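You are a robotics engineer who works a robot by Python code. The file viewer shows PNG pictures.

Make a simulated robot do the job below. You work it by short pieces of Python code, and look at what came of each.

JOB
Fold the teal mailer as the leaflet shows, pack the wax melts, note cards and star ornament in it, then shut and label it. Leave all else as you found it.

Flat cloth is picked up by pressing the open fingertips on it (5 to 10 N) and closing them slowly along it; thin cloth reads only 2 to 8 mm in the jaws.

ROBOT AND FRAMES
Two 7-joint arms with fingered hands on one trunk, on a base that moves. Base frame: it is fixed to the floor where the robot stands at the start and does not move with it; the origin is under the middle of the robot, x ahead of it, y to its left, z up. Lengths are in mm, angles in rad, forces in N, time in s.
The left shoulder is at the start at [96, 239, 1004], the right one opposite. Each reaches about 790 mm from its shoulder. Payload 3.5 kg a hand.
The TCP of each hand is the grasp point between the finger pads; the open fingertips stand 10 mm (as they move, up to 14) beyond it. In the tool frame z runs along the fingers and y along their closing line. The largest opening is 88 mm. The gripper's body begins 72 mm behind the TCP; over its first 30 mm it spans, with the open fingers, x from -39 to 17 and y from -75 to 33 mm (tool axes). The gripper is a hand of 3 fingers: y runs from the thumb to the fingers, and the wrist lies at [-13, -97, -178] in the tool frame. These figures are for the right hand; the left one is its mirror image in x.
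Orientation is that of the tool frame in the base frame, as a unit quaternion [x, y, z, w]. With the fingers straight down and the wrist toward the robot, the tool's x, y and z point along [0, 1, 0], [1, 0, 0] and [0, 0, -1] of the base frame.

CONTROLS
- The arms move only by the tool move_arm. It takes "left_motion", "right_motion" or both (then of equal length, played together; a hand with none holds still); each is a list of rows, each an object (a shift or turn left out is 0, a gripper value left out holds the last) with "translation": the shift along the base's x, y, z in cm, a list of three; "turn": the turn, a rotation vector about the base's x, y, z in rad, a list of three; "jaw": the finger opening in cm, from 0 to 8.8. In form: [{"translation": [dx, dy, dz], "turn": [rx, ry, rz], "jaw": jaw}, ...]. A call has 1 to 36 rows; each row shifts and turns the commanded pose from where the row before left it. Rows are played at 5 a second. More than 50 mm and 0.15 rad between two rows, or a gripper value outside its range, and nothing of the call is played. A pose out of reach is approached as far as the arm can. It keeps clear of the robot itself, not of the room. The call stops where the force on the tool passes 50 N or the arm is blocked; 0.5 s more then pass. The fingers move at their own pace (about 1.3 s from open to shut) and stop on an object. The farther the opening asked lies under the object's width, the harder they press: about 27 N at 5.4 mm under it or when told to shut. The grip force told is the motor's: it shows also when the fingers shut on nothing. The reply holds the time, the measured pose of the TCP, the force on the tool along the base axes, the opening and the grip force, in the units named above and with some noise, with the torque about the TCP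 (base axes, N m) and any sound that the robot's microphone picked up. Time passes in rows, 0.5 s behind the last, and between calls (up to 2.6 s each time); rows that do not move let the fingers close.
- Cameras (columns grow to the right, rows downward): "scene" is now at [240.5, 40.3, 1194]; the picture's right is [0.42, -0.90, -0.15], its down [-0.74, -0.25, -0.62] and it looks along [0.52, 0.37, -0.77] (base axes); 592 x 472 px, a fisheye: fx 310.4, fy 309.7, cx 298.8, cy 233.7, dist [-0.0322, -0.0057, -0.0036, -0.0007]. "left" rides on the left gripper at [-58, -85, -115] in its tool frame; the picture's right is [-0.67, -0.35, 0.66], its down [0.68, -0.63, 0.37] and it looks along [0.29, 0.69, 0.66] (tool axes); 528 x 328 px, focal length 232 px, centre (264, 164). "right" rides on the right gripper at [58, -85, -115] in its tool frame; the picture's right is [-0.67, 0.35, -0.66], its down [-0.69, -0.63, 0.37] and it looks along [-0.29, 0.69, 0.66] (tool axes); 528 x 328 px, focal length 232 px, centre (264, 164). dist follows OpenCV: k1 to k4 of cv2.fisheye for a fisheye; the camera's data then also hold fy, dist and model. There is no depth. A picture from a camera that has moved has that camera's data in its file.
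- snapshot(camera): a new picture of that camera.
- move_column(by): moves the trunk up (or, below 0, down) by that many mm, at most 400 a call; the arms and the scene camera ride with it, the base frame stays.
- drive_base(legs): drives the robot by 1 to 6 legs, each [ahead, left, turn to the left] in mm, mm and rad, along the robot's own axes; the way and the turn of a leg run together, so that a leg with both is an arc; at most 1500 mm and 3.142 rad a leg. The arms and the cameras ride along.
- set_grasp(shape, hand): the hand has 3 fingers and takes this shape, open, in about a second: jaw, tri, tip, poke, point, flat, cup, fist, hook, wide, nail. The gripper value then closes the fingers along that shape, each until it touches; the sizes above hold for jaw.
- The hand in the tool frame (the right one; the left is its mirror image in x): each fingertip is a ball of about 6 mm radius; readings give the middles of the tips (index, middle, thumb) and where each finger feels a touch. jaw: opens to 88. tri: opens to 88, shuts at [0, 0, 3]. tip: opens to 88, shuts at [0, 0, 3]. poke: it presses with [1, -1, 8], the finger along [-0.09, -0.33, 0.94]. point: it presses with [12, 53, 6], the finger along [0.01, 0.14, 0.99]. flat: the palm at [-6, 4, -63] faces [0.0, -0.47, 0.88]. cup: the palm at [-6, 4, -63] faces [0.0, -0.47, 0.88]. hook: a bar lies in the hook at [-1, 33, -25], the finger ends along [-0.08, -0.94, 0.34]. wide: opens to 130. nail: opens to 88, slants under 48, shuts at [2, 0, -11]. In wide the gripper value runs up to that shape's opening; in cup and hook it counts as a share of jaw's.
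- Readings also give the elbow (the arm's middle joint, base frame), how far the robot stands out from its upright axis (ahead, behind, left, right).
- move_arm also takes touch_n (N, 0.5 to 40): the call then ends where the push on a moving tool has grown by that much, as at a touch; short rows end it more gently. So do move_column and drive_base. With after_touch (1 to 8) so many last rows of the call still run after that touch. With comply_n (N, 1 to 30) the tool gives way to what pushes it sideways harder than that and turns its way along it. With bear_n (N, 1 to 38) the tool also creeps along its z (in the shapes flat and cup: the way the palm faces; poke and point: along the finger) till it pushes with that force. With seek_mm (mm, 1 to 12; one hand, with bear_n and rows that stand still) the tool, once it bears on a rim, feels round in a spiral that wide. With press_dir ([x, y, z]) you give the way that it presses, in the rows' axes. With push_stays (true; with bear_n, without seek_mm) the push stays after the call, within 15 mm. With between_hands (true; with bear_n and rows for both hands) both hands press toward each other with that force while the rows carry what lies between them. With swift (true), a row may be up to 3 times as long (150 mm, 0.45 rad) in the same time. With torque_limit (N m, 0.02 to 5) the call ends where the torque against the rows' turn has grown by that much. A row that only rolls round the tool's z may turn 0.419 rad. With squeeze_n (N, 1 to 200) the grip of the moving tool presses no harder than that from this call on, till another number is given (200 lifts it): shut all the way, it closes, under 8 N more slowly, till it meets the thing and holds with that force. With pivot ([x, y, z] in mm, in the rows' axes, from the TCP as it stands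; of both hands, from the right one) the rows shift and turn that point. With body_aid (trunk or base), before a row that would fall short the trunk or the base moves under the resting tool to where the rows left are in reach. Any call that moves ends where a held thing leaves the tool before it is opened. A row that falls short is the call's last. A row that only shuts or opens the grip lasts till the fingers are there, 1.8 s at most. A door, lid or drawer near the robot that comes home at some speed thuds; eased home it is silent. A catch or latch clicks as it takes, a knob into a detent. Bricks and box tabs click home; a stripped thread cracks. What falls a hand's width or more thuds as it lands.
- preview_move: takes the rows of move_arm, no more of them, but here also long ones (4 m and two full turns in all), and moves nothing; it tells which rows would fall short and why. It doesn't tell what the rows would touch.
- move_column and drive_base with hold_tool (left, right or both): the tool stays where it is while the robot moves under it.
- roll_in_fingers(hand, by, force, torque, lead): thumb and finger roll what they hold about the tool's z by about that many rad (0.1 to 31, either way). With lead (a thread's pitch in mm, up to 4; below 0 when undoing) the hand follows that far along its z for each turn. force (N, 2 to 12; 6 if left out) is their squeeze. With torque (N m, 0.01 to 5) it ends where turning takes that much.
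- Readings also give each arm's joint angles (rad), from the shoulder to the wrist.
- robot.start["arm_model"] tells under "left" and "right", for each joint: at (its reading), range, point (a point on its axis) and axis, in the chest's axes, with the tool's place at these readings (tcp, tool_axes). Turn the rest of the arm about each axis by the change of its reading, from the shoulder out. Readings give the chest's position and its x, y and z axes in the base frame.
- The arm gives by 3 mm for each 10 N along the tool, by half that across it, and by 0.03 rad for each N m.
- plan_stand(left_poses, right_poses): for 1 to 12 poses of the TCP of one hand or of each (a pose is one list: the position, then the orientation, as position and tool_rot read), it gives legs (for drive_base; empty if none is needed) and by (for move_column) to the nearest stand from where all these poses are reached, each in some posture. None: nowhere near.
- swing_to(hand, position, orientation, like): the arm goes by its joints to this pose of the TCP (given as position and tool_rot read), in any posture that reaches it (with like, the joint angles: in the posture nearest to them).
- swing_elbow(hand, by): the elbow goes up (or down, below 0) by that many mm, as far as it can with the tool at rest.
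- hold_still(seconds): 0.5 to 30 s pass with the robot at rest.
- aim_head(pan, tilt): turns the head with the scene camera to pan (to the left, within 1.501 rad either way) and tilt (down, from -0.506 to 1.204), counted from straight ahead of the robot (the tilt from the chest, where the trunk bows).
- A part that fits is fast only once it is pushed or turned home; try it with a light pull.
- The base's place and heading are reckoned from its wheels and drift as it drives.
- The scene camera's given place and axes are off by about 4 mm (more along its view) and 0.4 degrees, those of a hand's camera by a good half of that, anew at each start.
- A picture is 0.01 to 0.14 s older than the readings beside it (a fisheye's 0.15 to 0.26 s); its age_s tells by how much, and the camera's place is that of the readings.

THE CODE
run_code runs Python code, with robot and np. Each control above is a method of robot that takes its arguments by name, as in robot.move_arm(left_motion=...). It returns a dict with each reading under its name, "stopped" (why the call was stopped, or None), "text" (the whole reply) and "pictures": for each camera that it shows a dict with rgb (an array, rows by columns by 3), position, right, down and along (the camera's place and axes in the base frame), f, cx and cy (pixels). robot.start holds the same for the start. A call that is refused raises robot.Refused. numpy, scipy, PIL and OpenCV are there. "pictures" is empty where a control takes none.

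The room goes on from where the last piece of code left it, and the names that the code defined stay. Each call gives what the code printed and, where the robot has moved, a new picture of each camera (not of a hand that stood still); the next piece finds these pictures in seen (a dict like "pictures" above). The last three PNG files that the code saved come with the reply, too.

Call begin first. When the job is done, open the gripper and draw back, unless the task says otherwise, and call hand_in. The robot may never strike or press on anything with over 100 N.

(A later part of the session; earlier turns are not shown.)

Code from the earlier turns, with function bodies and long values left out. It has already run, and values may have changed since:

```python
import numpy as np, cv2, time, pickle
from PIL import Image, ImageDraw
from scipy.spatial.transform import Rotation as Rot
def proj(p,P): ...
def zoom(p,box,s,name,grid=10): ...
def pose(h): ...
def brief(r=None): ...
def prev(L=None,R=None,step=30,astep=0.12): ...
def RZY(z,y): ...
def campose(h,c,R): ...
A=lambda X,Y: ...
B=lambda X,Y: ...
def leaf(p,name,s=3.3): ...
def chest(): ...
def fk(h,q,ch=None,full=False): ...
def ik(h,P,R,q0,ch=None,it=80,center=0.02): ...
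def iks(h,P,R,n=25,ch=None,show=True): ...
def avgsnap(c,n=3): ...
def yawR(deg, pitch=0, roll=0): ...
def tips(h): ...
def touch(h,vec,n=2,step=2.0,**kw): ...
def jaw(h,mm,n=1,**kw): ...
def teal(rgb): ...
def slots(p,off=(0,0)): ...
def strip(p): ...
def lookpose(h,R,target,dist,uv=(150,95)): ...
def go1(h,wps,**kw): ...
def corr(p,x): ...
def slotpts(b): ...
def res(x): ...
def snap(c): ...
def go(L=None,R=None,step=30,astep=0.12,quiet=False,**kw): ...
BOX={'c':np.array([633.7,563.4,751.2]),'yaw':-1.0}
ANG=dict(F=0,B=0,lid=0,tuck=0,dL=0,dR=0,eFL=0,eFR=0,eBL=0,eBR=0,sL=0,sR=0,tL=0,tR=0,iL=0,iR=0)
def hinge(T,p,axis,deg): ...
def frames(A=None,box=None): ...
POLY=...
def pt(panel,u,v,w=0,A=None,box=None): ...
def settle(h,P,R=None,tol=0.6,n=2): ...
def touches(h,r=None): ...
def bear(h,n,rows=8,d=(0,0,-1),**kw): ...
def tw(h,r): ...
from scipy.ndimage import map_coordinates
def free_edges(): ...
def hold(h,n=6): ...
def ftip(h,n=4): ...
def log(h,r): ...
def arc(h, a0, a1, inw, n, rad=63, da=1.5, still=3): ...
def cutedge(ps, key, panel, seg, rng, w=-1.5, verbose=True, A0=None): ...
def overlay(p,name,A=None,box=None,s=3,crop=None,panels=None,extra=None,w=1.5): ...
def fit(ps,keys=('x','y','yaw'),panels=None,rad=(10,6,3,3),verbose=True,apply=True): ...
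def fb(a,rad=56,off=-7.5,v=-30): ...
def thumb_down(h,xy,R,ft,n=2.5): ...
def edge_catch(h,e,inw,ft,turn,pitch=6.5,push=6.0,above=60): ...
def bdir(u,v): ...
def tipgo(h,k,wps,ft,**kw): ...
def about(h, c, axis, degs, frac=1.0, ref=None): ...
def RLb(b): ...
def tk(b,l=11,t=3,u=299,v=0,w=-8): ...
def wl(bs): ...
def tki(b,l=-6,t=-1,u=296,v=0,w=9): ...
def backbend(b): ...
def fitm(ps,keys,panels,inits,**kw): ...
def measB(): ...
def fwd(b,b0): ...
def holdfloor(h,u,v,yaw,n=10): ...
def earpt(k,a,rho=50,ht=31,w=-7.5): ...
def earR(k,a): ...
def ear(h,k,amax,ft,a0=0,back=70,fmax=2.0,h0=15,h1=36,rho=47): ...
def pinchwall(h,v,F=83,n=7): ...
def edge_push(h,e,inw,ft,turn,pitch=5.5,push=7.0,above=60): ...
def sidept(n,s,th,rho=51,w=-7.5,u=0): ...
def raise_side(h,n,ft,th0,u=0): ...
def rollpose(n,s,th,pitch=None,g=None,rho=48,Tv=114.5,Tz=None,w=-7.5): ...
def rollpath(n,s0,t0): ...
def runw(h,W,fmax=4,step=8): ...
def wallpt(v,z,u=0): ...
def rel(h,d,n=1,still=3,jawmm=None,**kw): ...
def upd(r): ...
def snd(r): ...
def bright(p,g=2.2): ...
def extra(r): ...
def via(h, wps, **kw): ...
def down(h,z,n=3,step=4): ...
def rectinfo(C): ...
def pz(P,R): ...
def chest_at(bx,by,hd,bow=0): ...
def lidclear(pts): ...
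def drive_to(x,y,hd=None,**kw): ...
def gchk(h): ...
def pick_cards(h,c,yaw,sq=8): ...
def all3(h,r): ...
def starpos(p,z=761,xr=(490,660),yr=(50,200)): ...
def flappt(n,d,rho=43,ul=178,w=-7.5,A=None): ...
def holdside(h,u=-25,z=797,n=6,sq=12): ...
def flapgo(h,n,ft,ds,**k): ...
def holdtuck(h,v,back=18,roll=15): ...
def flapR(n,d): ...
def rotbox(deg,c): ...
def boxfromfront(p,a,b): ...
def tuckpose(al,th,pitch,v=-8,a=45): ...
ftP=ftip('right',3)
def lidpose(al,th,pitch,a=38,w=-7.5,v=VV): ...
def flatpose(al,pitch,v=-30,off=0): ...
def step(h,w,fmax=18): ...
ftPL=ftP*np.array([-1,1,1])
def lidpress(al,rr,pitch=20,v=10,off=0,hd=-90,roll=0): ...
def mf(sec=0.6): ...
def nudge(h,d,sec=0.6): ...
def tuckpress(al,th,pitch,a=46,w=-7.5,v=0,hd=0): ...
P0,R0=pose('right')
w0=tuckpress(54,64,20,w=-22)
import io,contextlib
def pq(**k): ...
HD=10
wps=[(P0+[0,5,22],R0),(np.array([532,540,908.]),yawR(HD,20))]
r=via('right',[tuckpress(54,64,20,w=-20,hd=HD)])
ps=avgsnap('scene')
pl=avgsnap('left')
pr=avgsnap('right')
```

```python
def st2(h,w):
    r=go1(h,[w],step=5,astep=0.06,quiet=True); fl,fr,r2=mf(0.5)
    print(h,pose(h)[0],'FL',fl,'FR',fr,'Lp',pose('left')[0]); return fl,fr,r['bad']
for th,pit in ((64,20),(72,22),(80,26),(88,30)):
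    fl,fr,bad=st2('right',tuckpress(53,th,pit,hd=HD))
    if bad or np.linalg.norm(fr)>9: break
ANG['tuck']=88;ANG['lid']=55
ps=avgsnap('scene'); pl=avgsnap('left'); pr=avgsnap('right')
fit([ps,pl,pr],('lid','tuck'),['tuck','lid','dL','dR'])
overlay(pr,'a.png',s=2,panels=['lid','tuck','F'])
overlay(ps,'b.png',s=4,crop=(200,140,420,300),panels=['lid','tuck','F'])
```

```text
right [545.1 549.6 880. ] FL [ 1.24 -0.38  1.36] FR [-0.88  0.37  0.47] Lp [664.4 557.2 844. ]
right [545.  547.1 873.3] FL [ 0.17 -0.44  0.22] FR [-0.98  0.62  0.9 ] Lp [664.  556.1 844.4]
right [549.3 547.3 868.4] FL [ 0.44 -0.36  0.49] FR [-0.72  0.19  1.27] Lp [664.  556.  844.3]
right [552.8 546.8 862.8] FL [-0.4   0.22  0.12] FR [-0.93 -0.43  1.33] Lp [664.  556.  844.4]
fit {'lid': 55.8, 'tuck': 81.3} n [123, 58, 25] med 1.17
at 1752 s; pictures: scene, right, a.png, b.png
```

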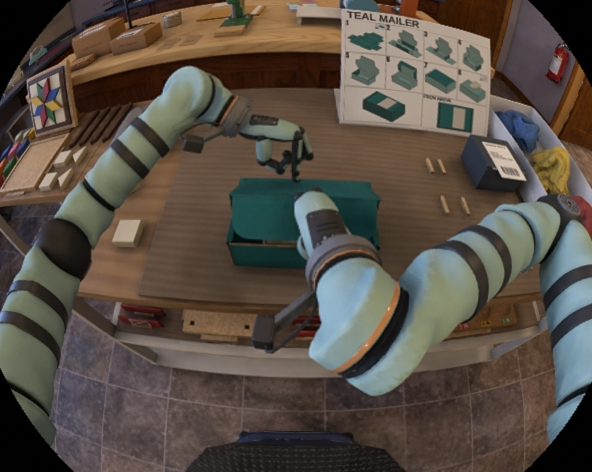

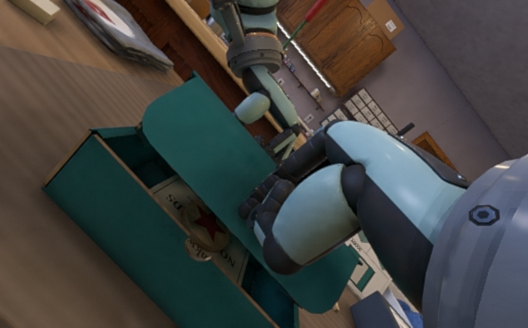

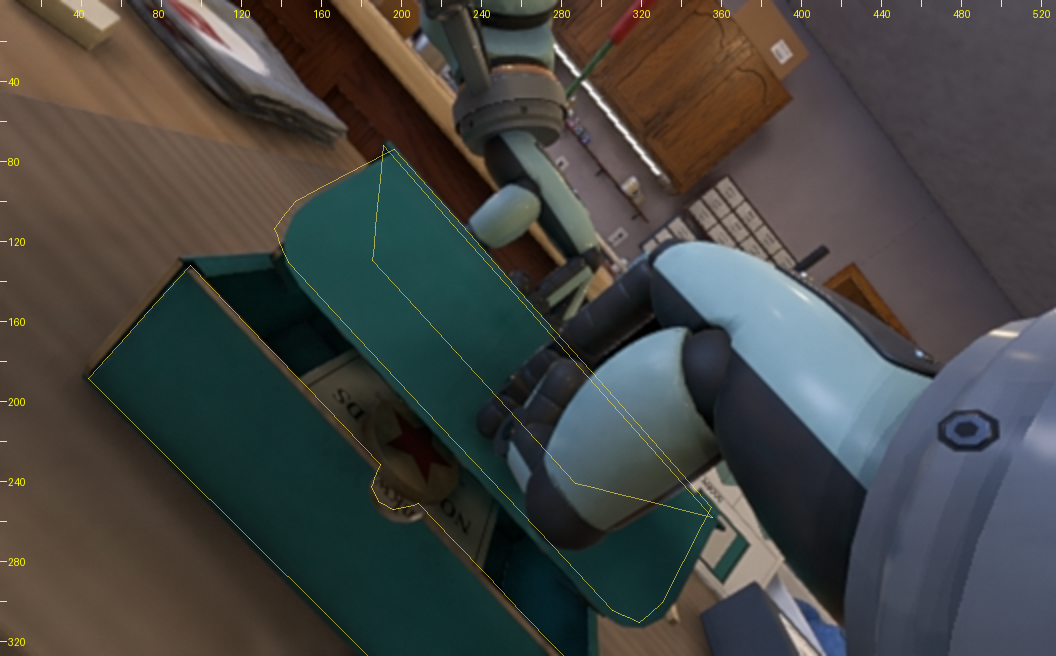

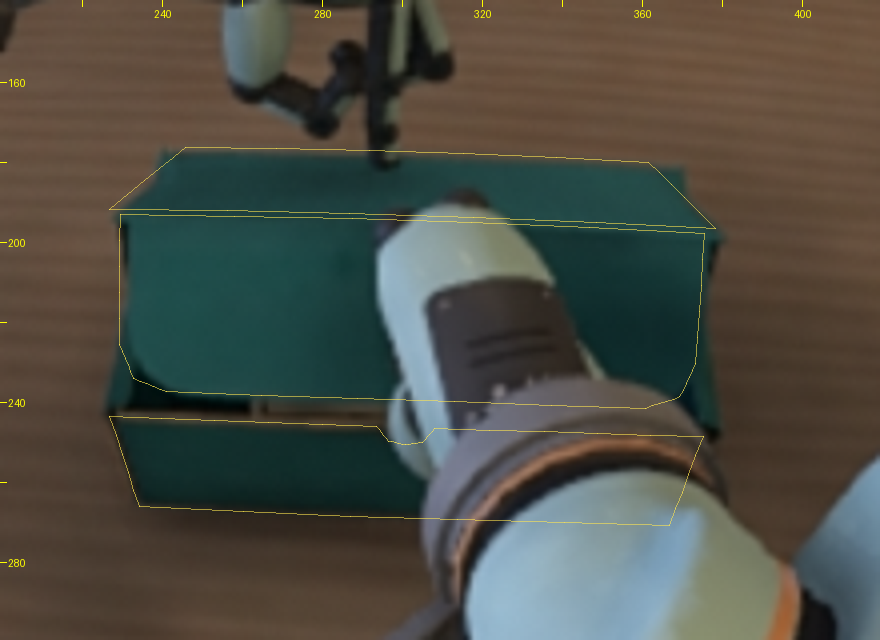

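```python
for th,pit in ((88,32),(95,34),(101,37),(106,40)):
    fl,fr,bad=st2('right',tuckpress(56,th,pit,a=46,hd=HD))
    if bad or np.linalg.norm(fr)>9: break
ANG['tuck']=103;ANG['lid']=57
ps=avgsnap('scene'); pl=avgsnap('left'); pr=avgsnap('right')
b0=dict(c=BOX['c'].copy(),yaw=BOX['yaw'])
fit([ps,pr],('x','y','yaw'),['F','sL','sR'],apply=False)
fit([ps,pl,pr],('lid','tuck'),['tuck','lid','dL','dR'])
overlay(pr,'a.png',s=2,panels=['lid','tuck','F'])
overlay(ps,'b.png',s=4,crop=(200,140,420,300),panels=['lid','tuck','F'])
overlay(pl,'c.png',s=2,panels=['lid','tuck','F'])
```

```text
right [551.6 546.8 856.5] FL [-0.23  0.14 -0.08] FR [-1.64 -0.03  1.4 ] Lp [663.9 556.1 844.4]
right [555.8 549.1 850.4] FL [-0.13 -0.18 -0.07] FR [-1.12 -0.76  0.83] Lp [664.  556.  844.4]
right [557.  546.8 849.4] FL [0.43 0.57 0.69] FR [-1.89 -0.38  0.76] Lp [664.  556.1 844.4]
right [562.1 546.9 846.7] FL [0.47 0.8  0.94] FR [-2.24 -0.28  0.72] Lp [664.  556.2 844.7]
fit {'x': 628.5, 'y': 545.9, 'yaw': -2.2} n [94, 72] med 1.0
fit {'lid': 58.1, 'tuck': 94.1} n [107, 46, 39] med 1.25
at 1757 s; pictures: scene, right, a.png, b.png, c.png
```

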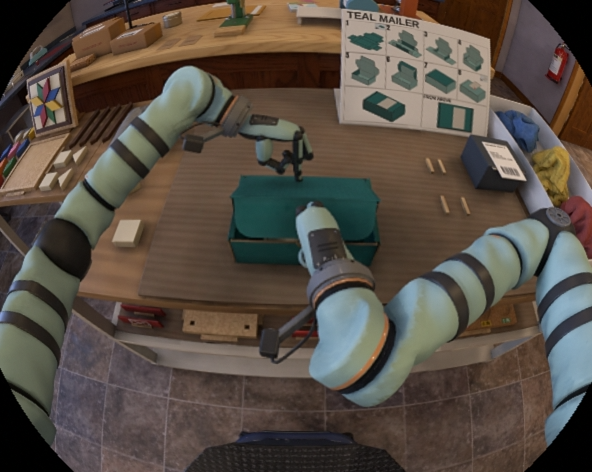

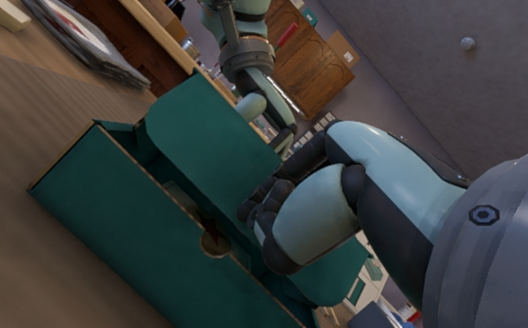

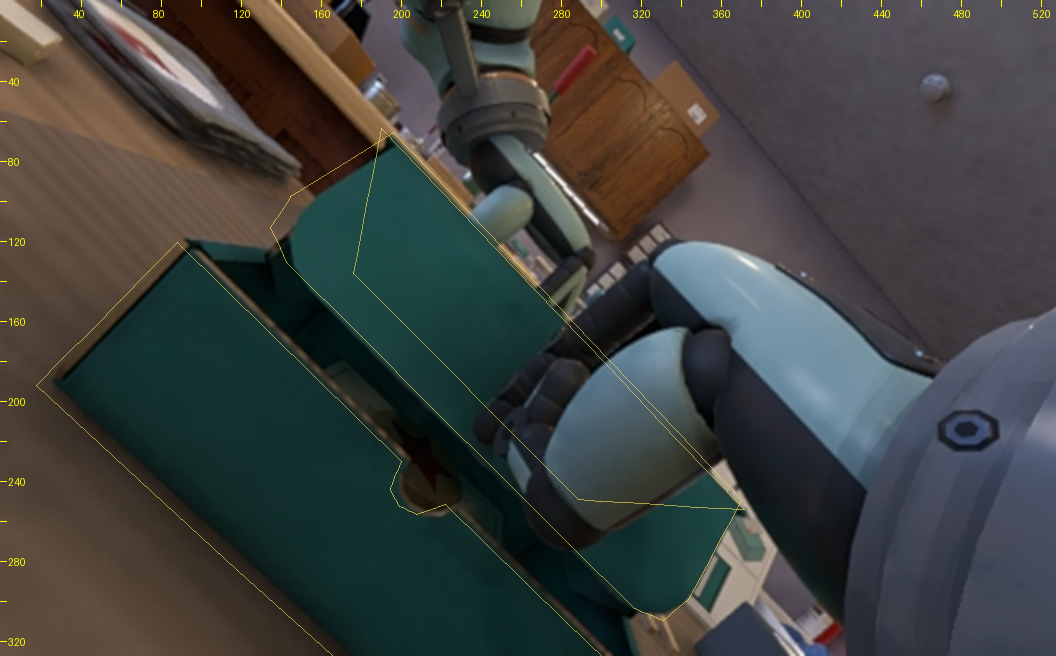

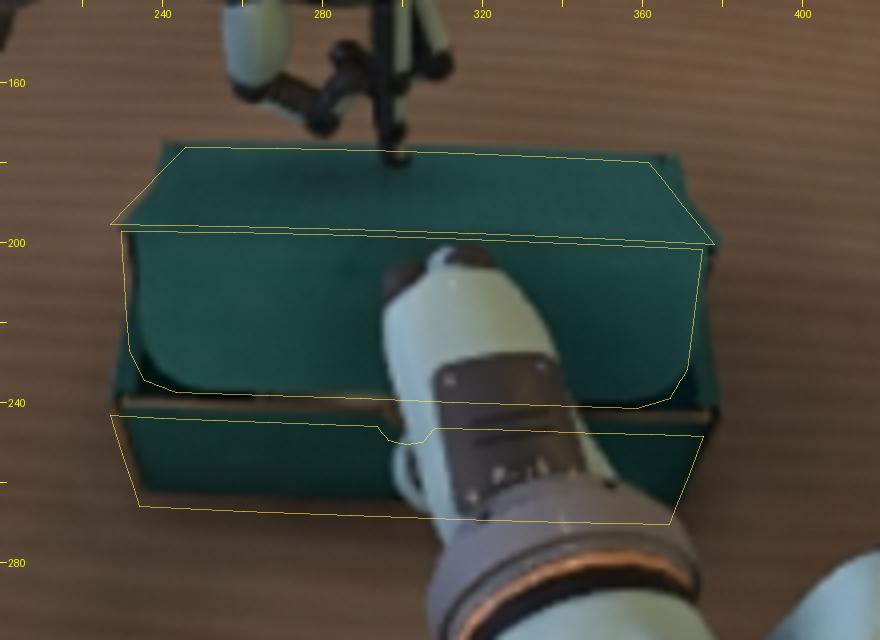

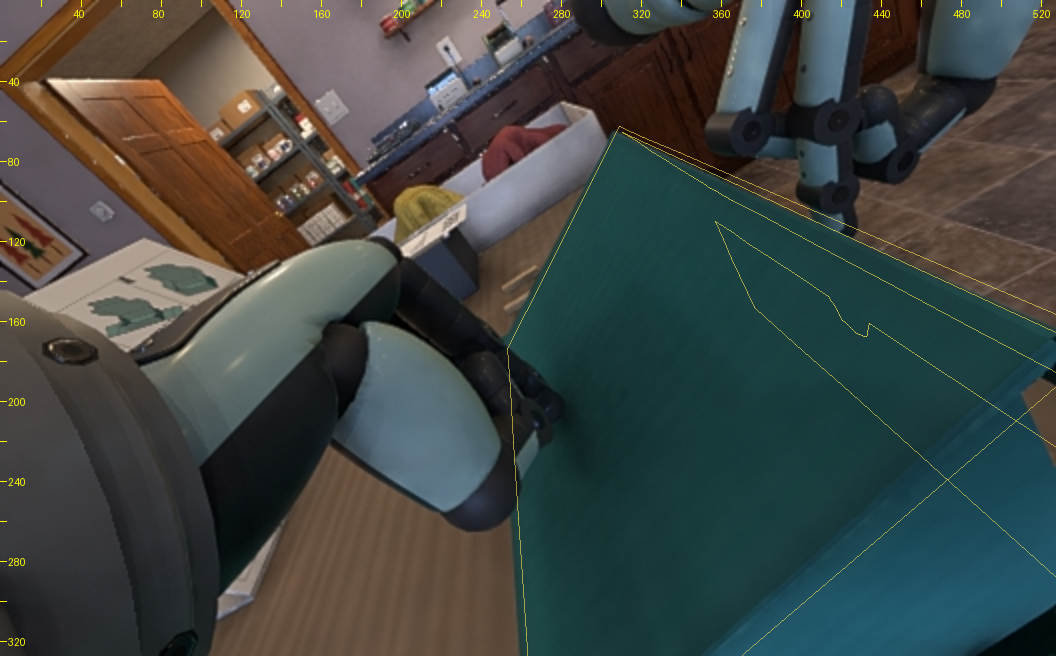

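```python
def refit(pics=None,show=True):
    global ps,pl,pr
    ps=avgsnap('scene'); pl=avgsnap('left'); pr=avgsnap('right')
    fit([ps,pr],('x','y','yaw'),['F','sL','sR'])
    fit([ps,pl,pr],('lid','tuck'),['tuck','lid','dL','dR'])
    al=ANG['lid']+ANG['B']-90
    Rb=Rot.from_euler('z',-BOX['yaw'],degrees=True)
    loc=lambda P: (Rb.apply(P-BOX['c'])+[0,0,BOX['c'][2]]).round(1)
    print('al',round(al,1),'th',round(ANG['tuck'],1),'K',loc(pt('tuck',257,0)),'tip',loc(pt('tuck',314,0)))
    for h,f in (('left',ftPL),('right',ftP)):
        P,R=pose(h); print(h,'finger',loc(P+R.apply(f[0])))
    if show:
        overlay(pr,'a.png',s=2,panels=['lid','tuck','F'])
        overlay(ps,'b.png',s=4,crop=(200,140,420,300),panels=['lid','tuck','F'])
BOX['c'][0]=629.5
refit()
```

```text
fit {'x': 628.5, 'y': 545.9, 'yaw': -2.2} n [94, 73] med 1.01
fit {'lid': 58.3, 'tuck': 86.5} n [121, 69, 42] med 1.0
al 57.3 th 86.5 K [-40.6   0.  882.7] tip [-74.3   0.  836.7]
left finger [ 32.2  11.3 842.1]
right finger [-65.5   0.9 843.7]
at 1757 s; pictures: a.png, b.png
```

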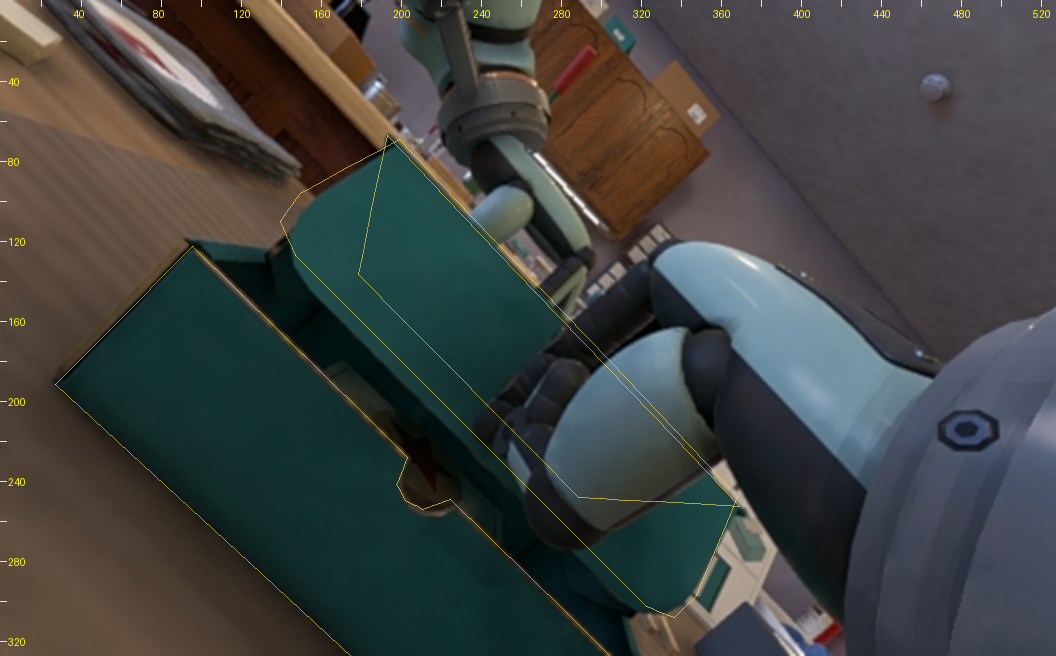

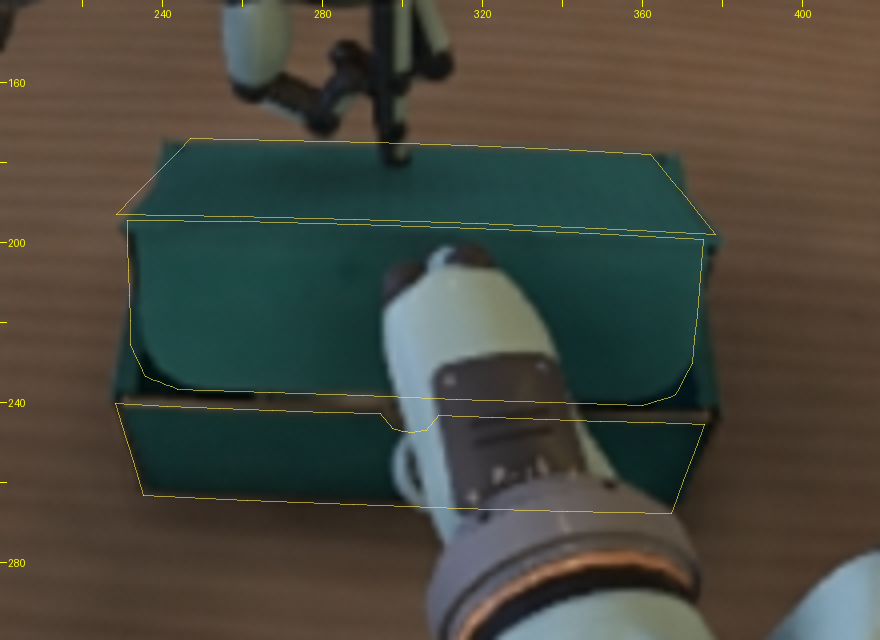

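```python
ANG['lid']=59.5; ANG['tuck']=98
refit()
overlay(pl,'c.png',s=2,panels=['lid','tuck','F'])
```

```text
fit {'x': 628.5, 'y': 545.9, 'yaw': -2.2} n [94, 73] med 1.01
fit {'lid': 58.3, 'tuck': 86.4} n [121, 68, 43] med 1.0
al 57.3 th 86.4 K [-40.6   0.  882.7] tip [-74.3   0.  836.7]
left finger [ 32.1  11.3 842.1]
right finger [-65.5   1.  843.7]
at 1757 s; pictures: a.png, b.png, c.png
```

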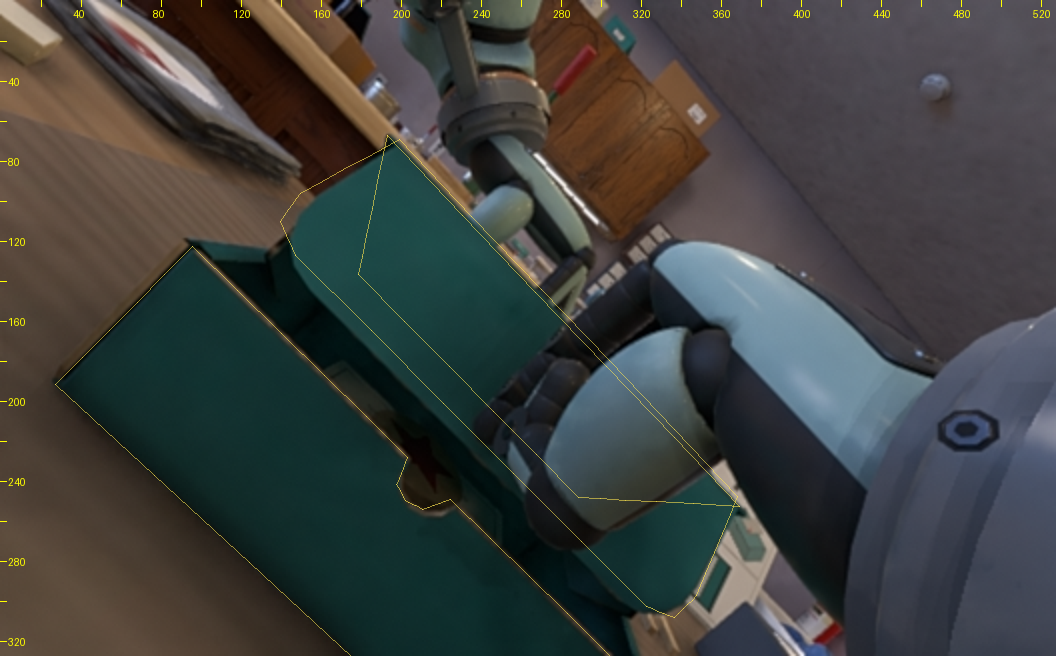

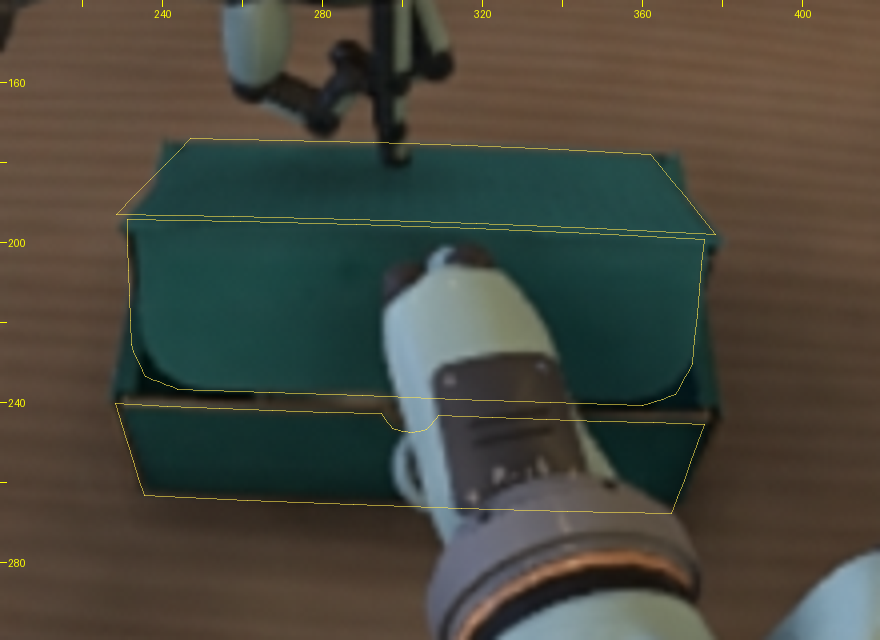

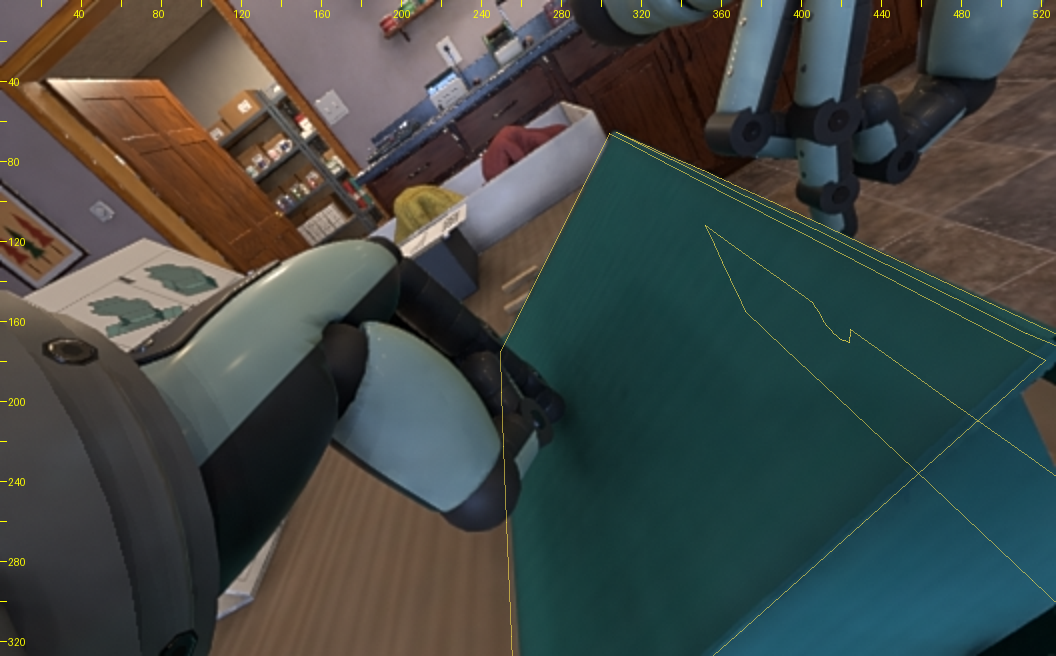

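```python
def cand(p,name,al,ths,crop=(100,60,380,328),s=4,g=2.2):
    q=dict(p); q['rgb']=(255*(p['rgb']/255.)**(1/g*1.2)).astype(np.uint8)
    I=zoom(q,crop,s,name,grid=20); d=ImageDraw.Draw(I,'RGBA')
    cols=[(255,0,0,200),(255,255,0,200),(255,0,255,200),(255,255,255,200)]
    for th,c in zip(ths,cols):
        A={'lid':90+al-ANG['B'],'tuck':th}
        for v0,v1 in ((-90,-60),(-40,-25),(25,40),(60,90)):
            uv=(proj(p,np.array([pt('tuck',314,v0,-1.5,A=A),pt('tuck',314,v1,-1.5,A=A)]))-crop[:2]+.5)*s
            d.line([*uv[0],*uv[1]],fill=c,width=1)
    I.save(name)
cand(pr,'a.png',57.5,(90,96,102))
print(POLY['tuck'])
```

```text
[(257, -92.5), (299, -92.5), (310, -88), (314, -77), (314, 77), (310, 88), (299, 92.5), (257, 92.5)]
at 1757 s; pictures: a.png
```

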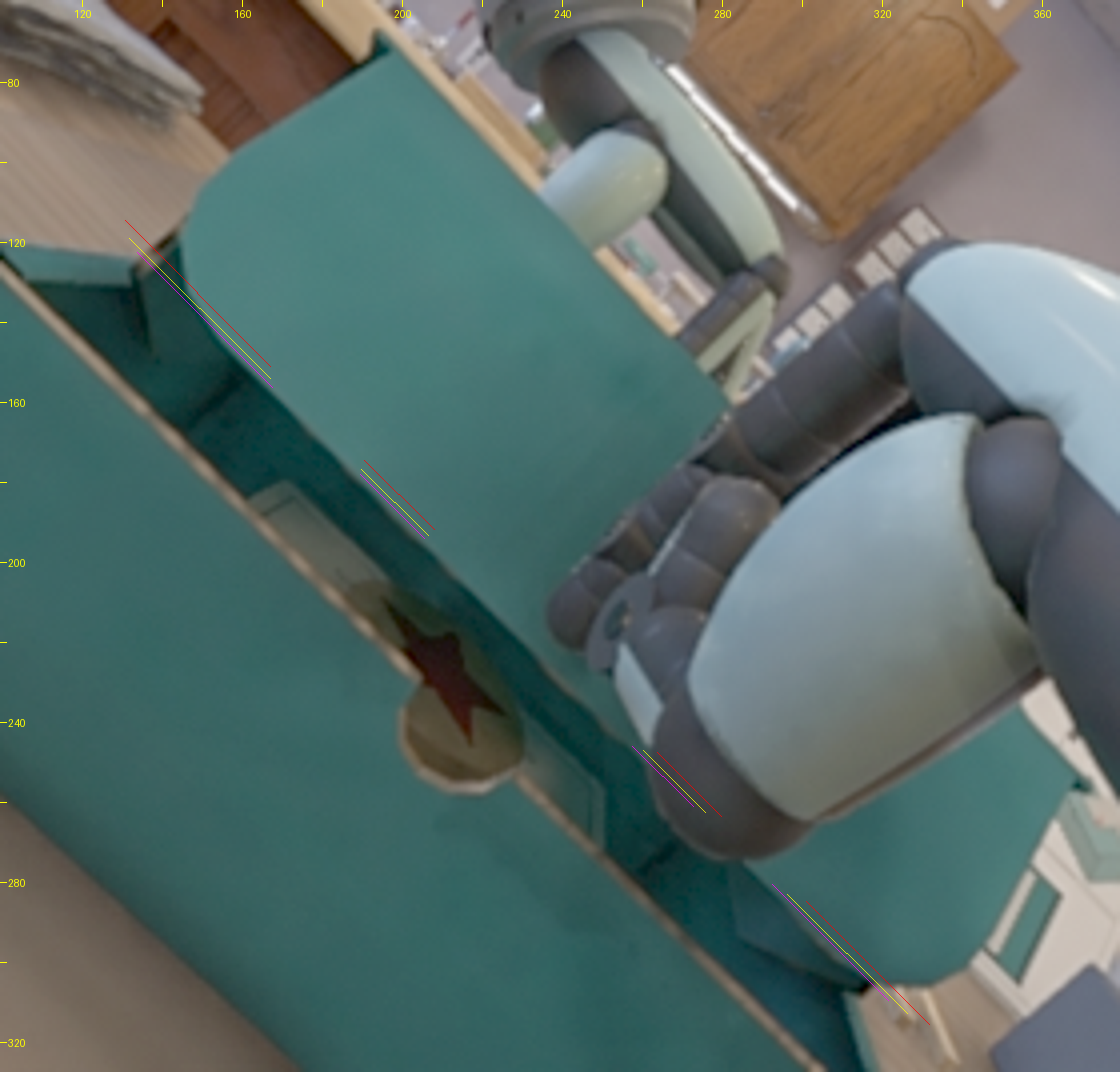

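```python
ANG['lid']=58.5; ANG['tuck']=98
al=np.radians(57.5); tl=np.array([np.sin(al),0,-np.cos(al)])
for i in range(2): nudge('left',6*tl)
for i in range(2): fl,fr=nudge('right',[3,0,-0.5])
def refit(show=True,th=None):
    global ps,pl,pr
    ps=avgsnap('scene'); pl=avgsnap('left'); pr=avgsnap('right')
    fit([ps,pr],('x','y','yaw'),['F','sL','sR'])
    fit([ps,pl,pr],('lid',),['lid'])
    al=ANG['lid']+ANG['B']-90
    Rb=Rot.from_euler('z',-BOX['yaw'],degrees=True)
    loc=lambda P: (Rb.apply(P-BOX['c'])+[0,0,BOX['c'][2]]).round(1)
    P,R=pose('right'); f=loc(P+R.apply(ftP[0])); K=loc(pt('tuck',257,0)); d=f-K
    thf=np.degrees(np.arctan2(-d[0],d[2])%(2*np.pi)+np.arcsin(6.8/np.hypot(d[0],d[2])))-al
    ANG['tuck']=th or thf
    print('al',round(al,1),'th(finger)',round(thf,1),'a',np.hypot(d[0],d[2]).round(1),'K',K,'tip',loc(pt('tuck',314,0)))
    for h,f in (('left',ftPL),('right',ftP)):
        P,R=pose(h); print(h,'finger',loc(P+R.apply(f[0])))
    if show:
        overlay(pr,'a.png',s=2,panels=['lid','tuck','F'])
        overlay(ps,'b.png',s=4,crop=(200,140,420,300),panels=['lid','tuck','F'])
refit()
```

```text
left [668.4 557.3 840.5] FL [0.5  0.24 1.39] FR [-2.17  0.38  1.21] []
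left [674.1 556.2 838.2] FL [0.77 0.09 1.79] FR [-1.83 -0.57  0.43] []
right [565.6 547.  846.4] FL [0.6  0.13 1.74] FR [-1.84 -0.2   0.41] []
right [568.6 547.7 845.9] FL [1.36 0.39 2.61] FR [-2.34  0.28  0.16] []
fit {'x': 629.5, 'y': 543.8, 'yaw': -2.1} n [98, 75] med 0.29
fit {'lid': 58.0} n [65, 54, 11] med 0.53
al 57.0 th(finger) 105.4 a 44.9 K [-40.3  -0.  883.2] tip [-57.5  -0.  828.9]
left finger [ 41.3  13.7 835.9]
right finger [-60.2   4.  842.9]
at 1763 s; pictures: scene, right, left, a.png, b.png
```

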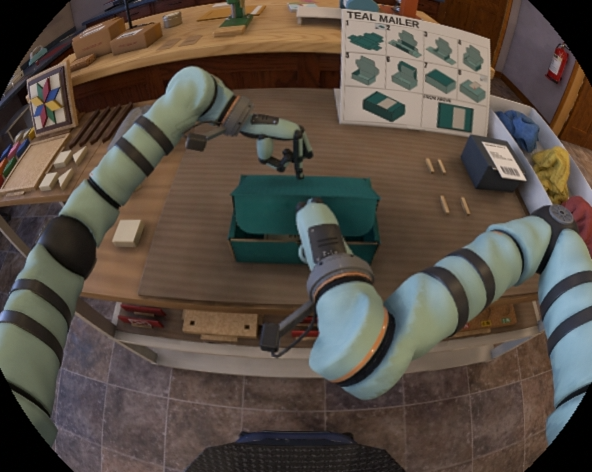

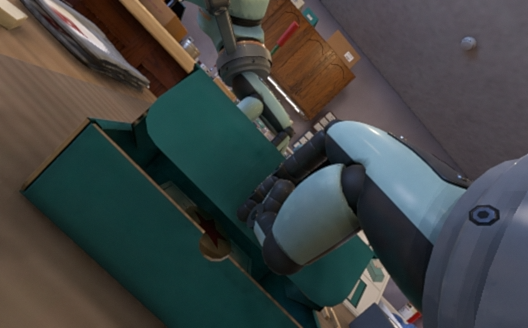

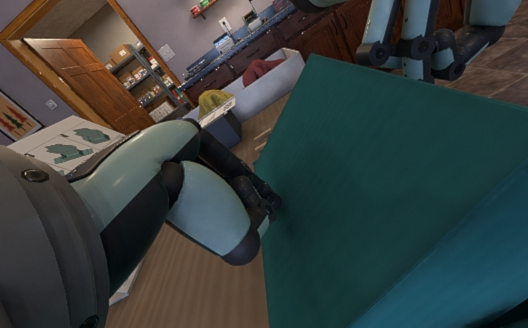

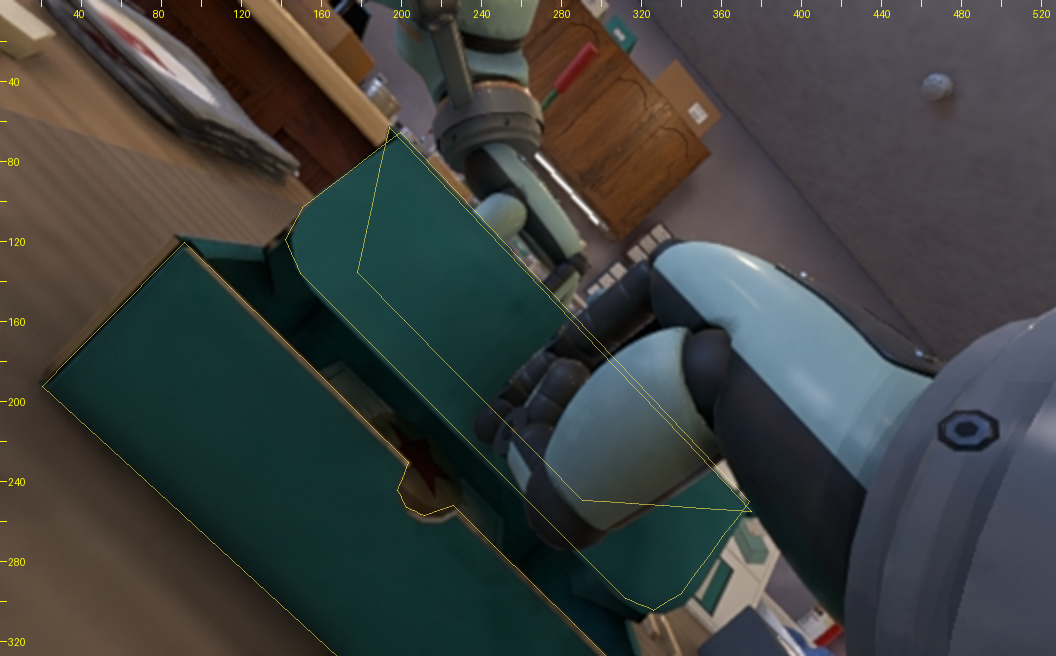

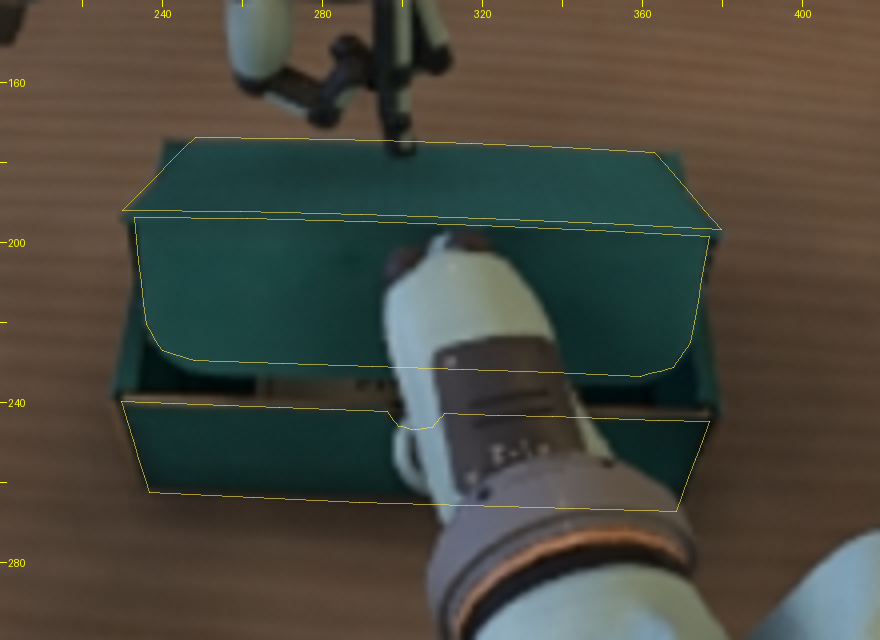

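```python
def both(dl,dr,n=2,sec=0.6):
    r=upd(robot.move_arm(left_motion=[{'translation':[float(x)/10/n for x in dl]}]*n,right_motion=[{'translation':[float(x)/10/n for x in dr]}]*n))
    ex=[l for l in r['text'].split('\n') if 'sound' in l or 'heard' in l]
    fl,fr,r2=mf(sec); print('L',pose('left')[0],fl,'R',pose('right')[0],fr,ex,r['stopped']); return fl,fr
nudge('right',[2,0,-1])
both([-1.2,0,-1.4],[-0.3,0,-6])
refit()
```

```text
right [571.5 546.2 844.3] FL [1.34 0.49 1.8 ] FR [-2.66  0.18  0.26] []
L [674.7 558.1 837.4] [2.49 0.12 3.5 ] R [569.2 547.1 839.5] [-5.21  0.68  1.71] [] None
fit {'x': 630.5, 'y': 546.5, 'yaw': -2.3} n [92, 72] med 0.98
fit {'lid': 59.7} n [57, 48, 10] med 0.75
al 58.7 th(finger) 106.9 a 47.2 K [-42.2  -0.  880. ] tip [-56.4  -0.  824.8]
left finger [ 40.7  13.  834.8]
right finger [-60.4   0.6 836.5]
at 1765 s; pictures: scene, right, a.png, b.png
```

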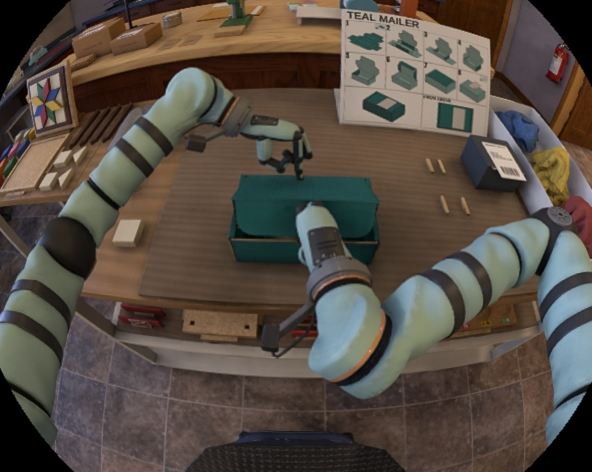

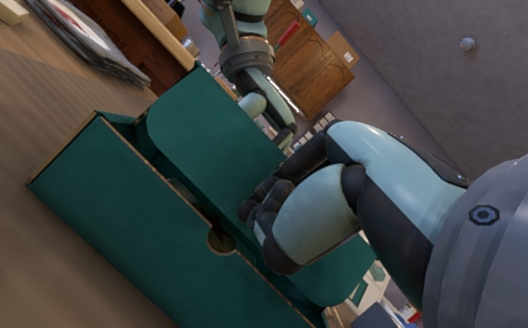

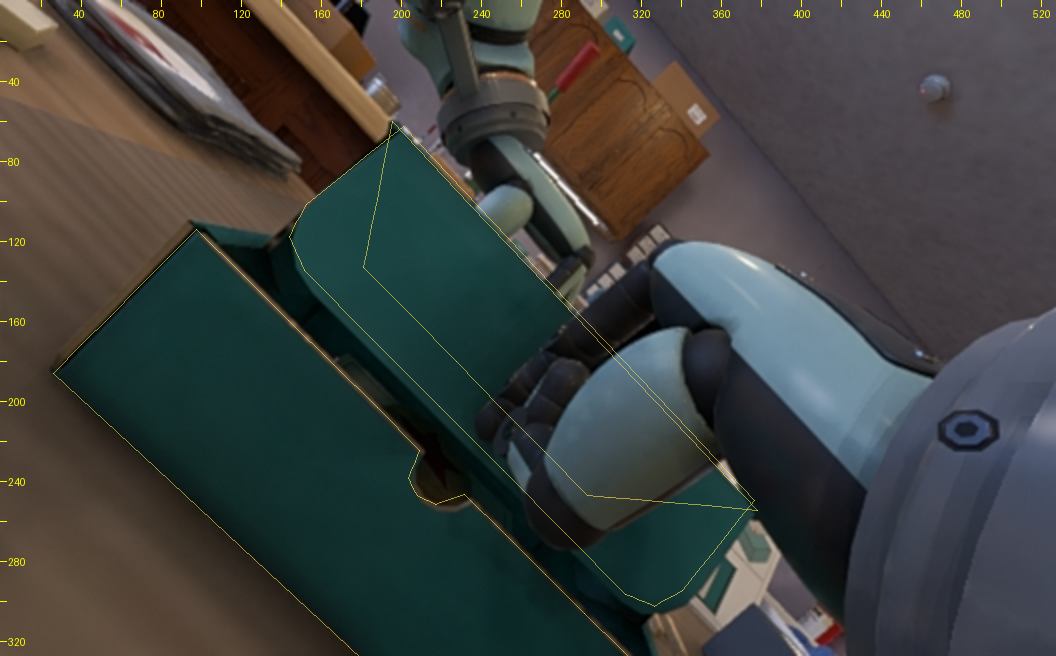

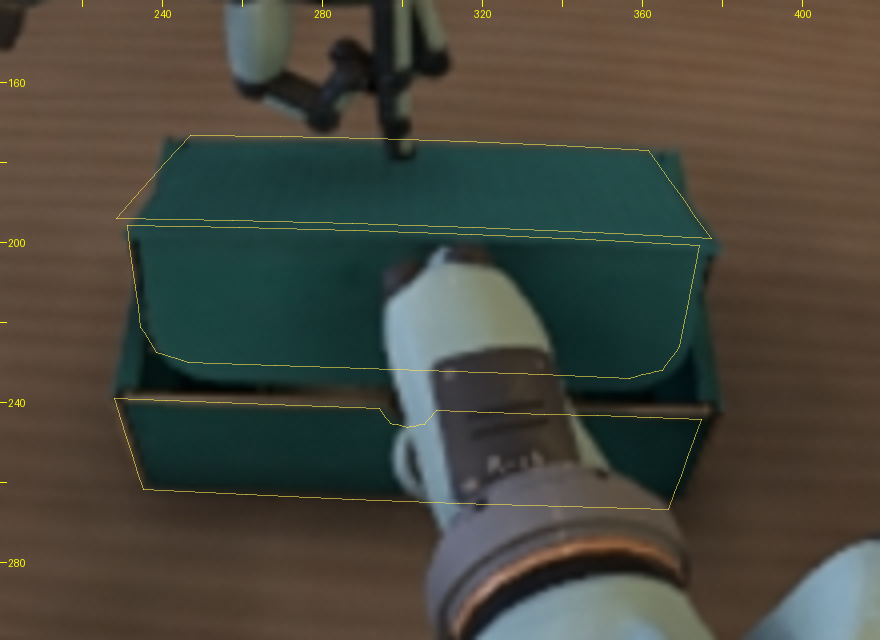

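```python
def bw(u,v,z):
    return Rot.from_euler('z',BOX['yaw'],degrees=True).apply(np.c_[np.ravel(u),np.ravel(v),np.zeros(np.size(u))])+np.c_[np.full(np.size(u),BOX['c'][0]),np.full(np.size(u),BOX['c'][1]),np.ravel(z)]
def front(p,u0=-63.4,vr=(100,-100),zr=(850,795),s=5):
    vs=np.arange(vr[0],vr[1],-1/s); zs=np.arange(zr[0],zr[1],-1/s); V,Z=np.meshgrid(vs,zs)
    uv=proj(p,bw(np.full(V.size,u0),V,Z)); 
    im=np.stack([map_coordinates(p['rgb'][...,c].astype(float),[np.nan_to_num(uv[:,1],nan=-9),np.nan_to_num(uv[:,0],nan=-9)],order=3).reshape(V.shape) for c in range(3)],-1)
    im=(255*(np.clip(im,0,255)/255.)**0.55).astype(np.uint8); I=Image.fromarray(im); d=ImageDraw.Draw(I,'RGBA')
    for z in range(int(zr[1]),int(zr[0]),5):
        y=(zr[0]-z)*s; d.line([0,y,25,y],fill=(255,255,0,255)); d.text((28,y-5),str(z),fill=(255,255,0,255))
        for x in (250,750): d.line([x-6,y,x+6,y],fill=(255,255,0,255))
    c=np.array(p['position']); cb=Rot.from_euler('z',-BOX['yaw'],degrees=True).apply(c-BOX['c'])
    print('cam u,z',cb[0].round(1),c[2],'tan',((c[2]-816)/(u0-cb[0])).round(3))
    return I
def frontviews(name='a.png',**k):
    A=[front(p,**k) for p in (ps,pr)]
    Image.fromarray(np.vstack([np.array(a) for a in A])).save(name)
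ps=avgsnap('scene',6); pr=avgsnap('right',4)
frontviews()
```

```text
cam u,z -307.9 1172.646507451204 tan 1.459
cam u,z -209.3 873.3829242613676 tan 0.393
at 1765 s; pictures: a.png
```

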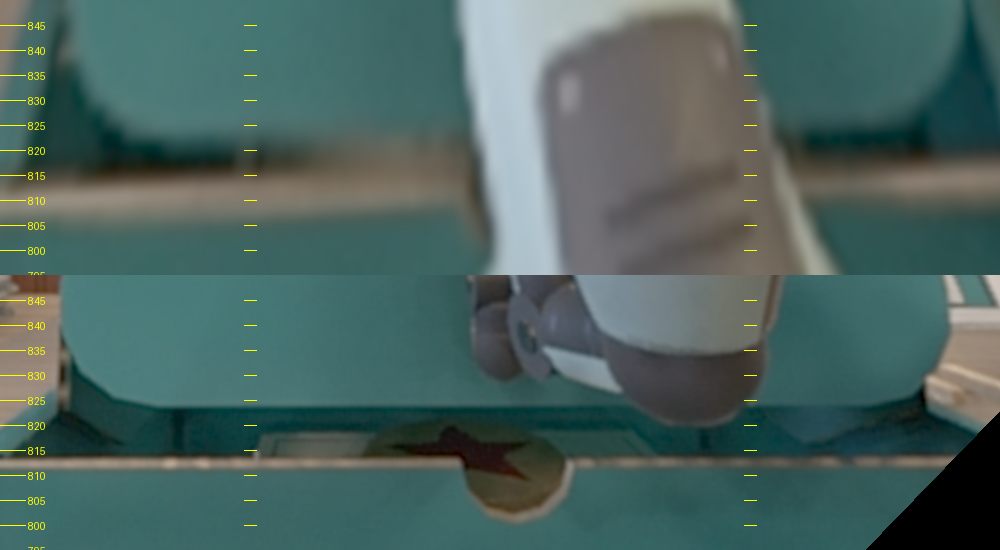

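```python
for i in range(3):
    r=upd(robot.hold_still(seconds=0.6))
    print([l for l in r['text'].split('\n') if any(k in l for k in ('touch','fingertips','mean force','moment'))])
print(ftip('right',6))
pl=avgsnap('left')
Image.fromarray(pl['rgb']).resize((1584,984),Image.BICUBIC).crop((800,0,1584,600)).save('a.png')
```

```text
['left_mean force: [2.97, -0.22, 3.38]', 'left_moment: [-0.03, 0.0, 0.01]', 'left_fingertips: [[-0.7, 2.8, 3.2], [7.9, -3.1, -38.8], [-4.6, -3.1, -33.6]]', 'left_touch: [[-2.7, 4.1, 9.6], -, -]', 'right_mean force: [-4.93, -0.15, 1.11]', 'right_moment: [0.02, -0.09, -0.06]', 'right_fingertips: [[3.0, -7.9, -1.3], [-8.1, -3.0, -39.8], [4.8, -3.4, -33.8]]', 'right_touch: [[2.3, -7.7, 4.7], [-10.4, 29.1, -19.3], -]']
['left_mean force: [3.08, -0.23, 3.38]', 'left_moment: [-0.04, -0.02, 0.05]', 'left_fingertips: [[-0.7, 2.8, 3.2], [7.9, -3.1, -38.8], [-4.6, -3.1, -33.6]]', 'left_touch: [[-2.4, 5.0, 9.1], -, -]', 'right_mean force: [-4.52, -0.9, 1.52]', 'right_moment: [0.02, -0.13, -0.05]', 'right_fingertips: [[3.7, -8.0, -1.1], [-8.6, -3.6, -40.2], [4.8, -3.4, -33.8]]', 'right_touch: [[3.3, -7.5, 5.9], [-11.6, 30.0, -19.3], -]']
['left_mean force: [2.89, -0.39, 3.62]', 'left_moment: [-0.04, 0.01, -0.01]', 'left_fingertips: [[-0.7, 2.8, 3.2], [7.9, -3.1, -38.8], [-4.6, -3.1, -33.6]]', 'left_touch: [[-3.0, 5.1, 9.2], -, -]', 'right_mean force: [-4.87, -0.02, 1.92]', 'right_moment: [-0.02, -0.17, -0.05]', 'right_fingertips: [[3.1, -7.0, -1.3], [-7.0, -2.2, -39.9], [4.8, -3.4, -33.8]]', 'right_touch: [[3.0, -6.5, 5.0], [-11.5, 31.2, -19.5], -]']
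[[  2.95  -7.    -1.  ]
 [ -7.72  -3.5  -39.45]
 [  4.8   -3.4  -33.8 ]]
at 1770 s; pictures: scene, a.png
```

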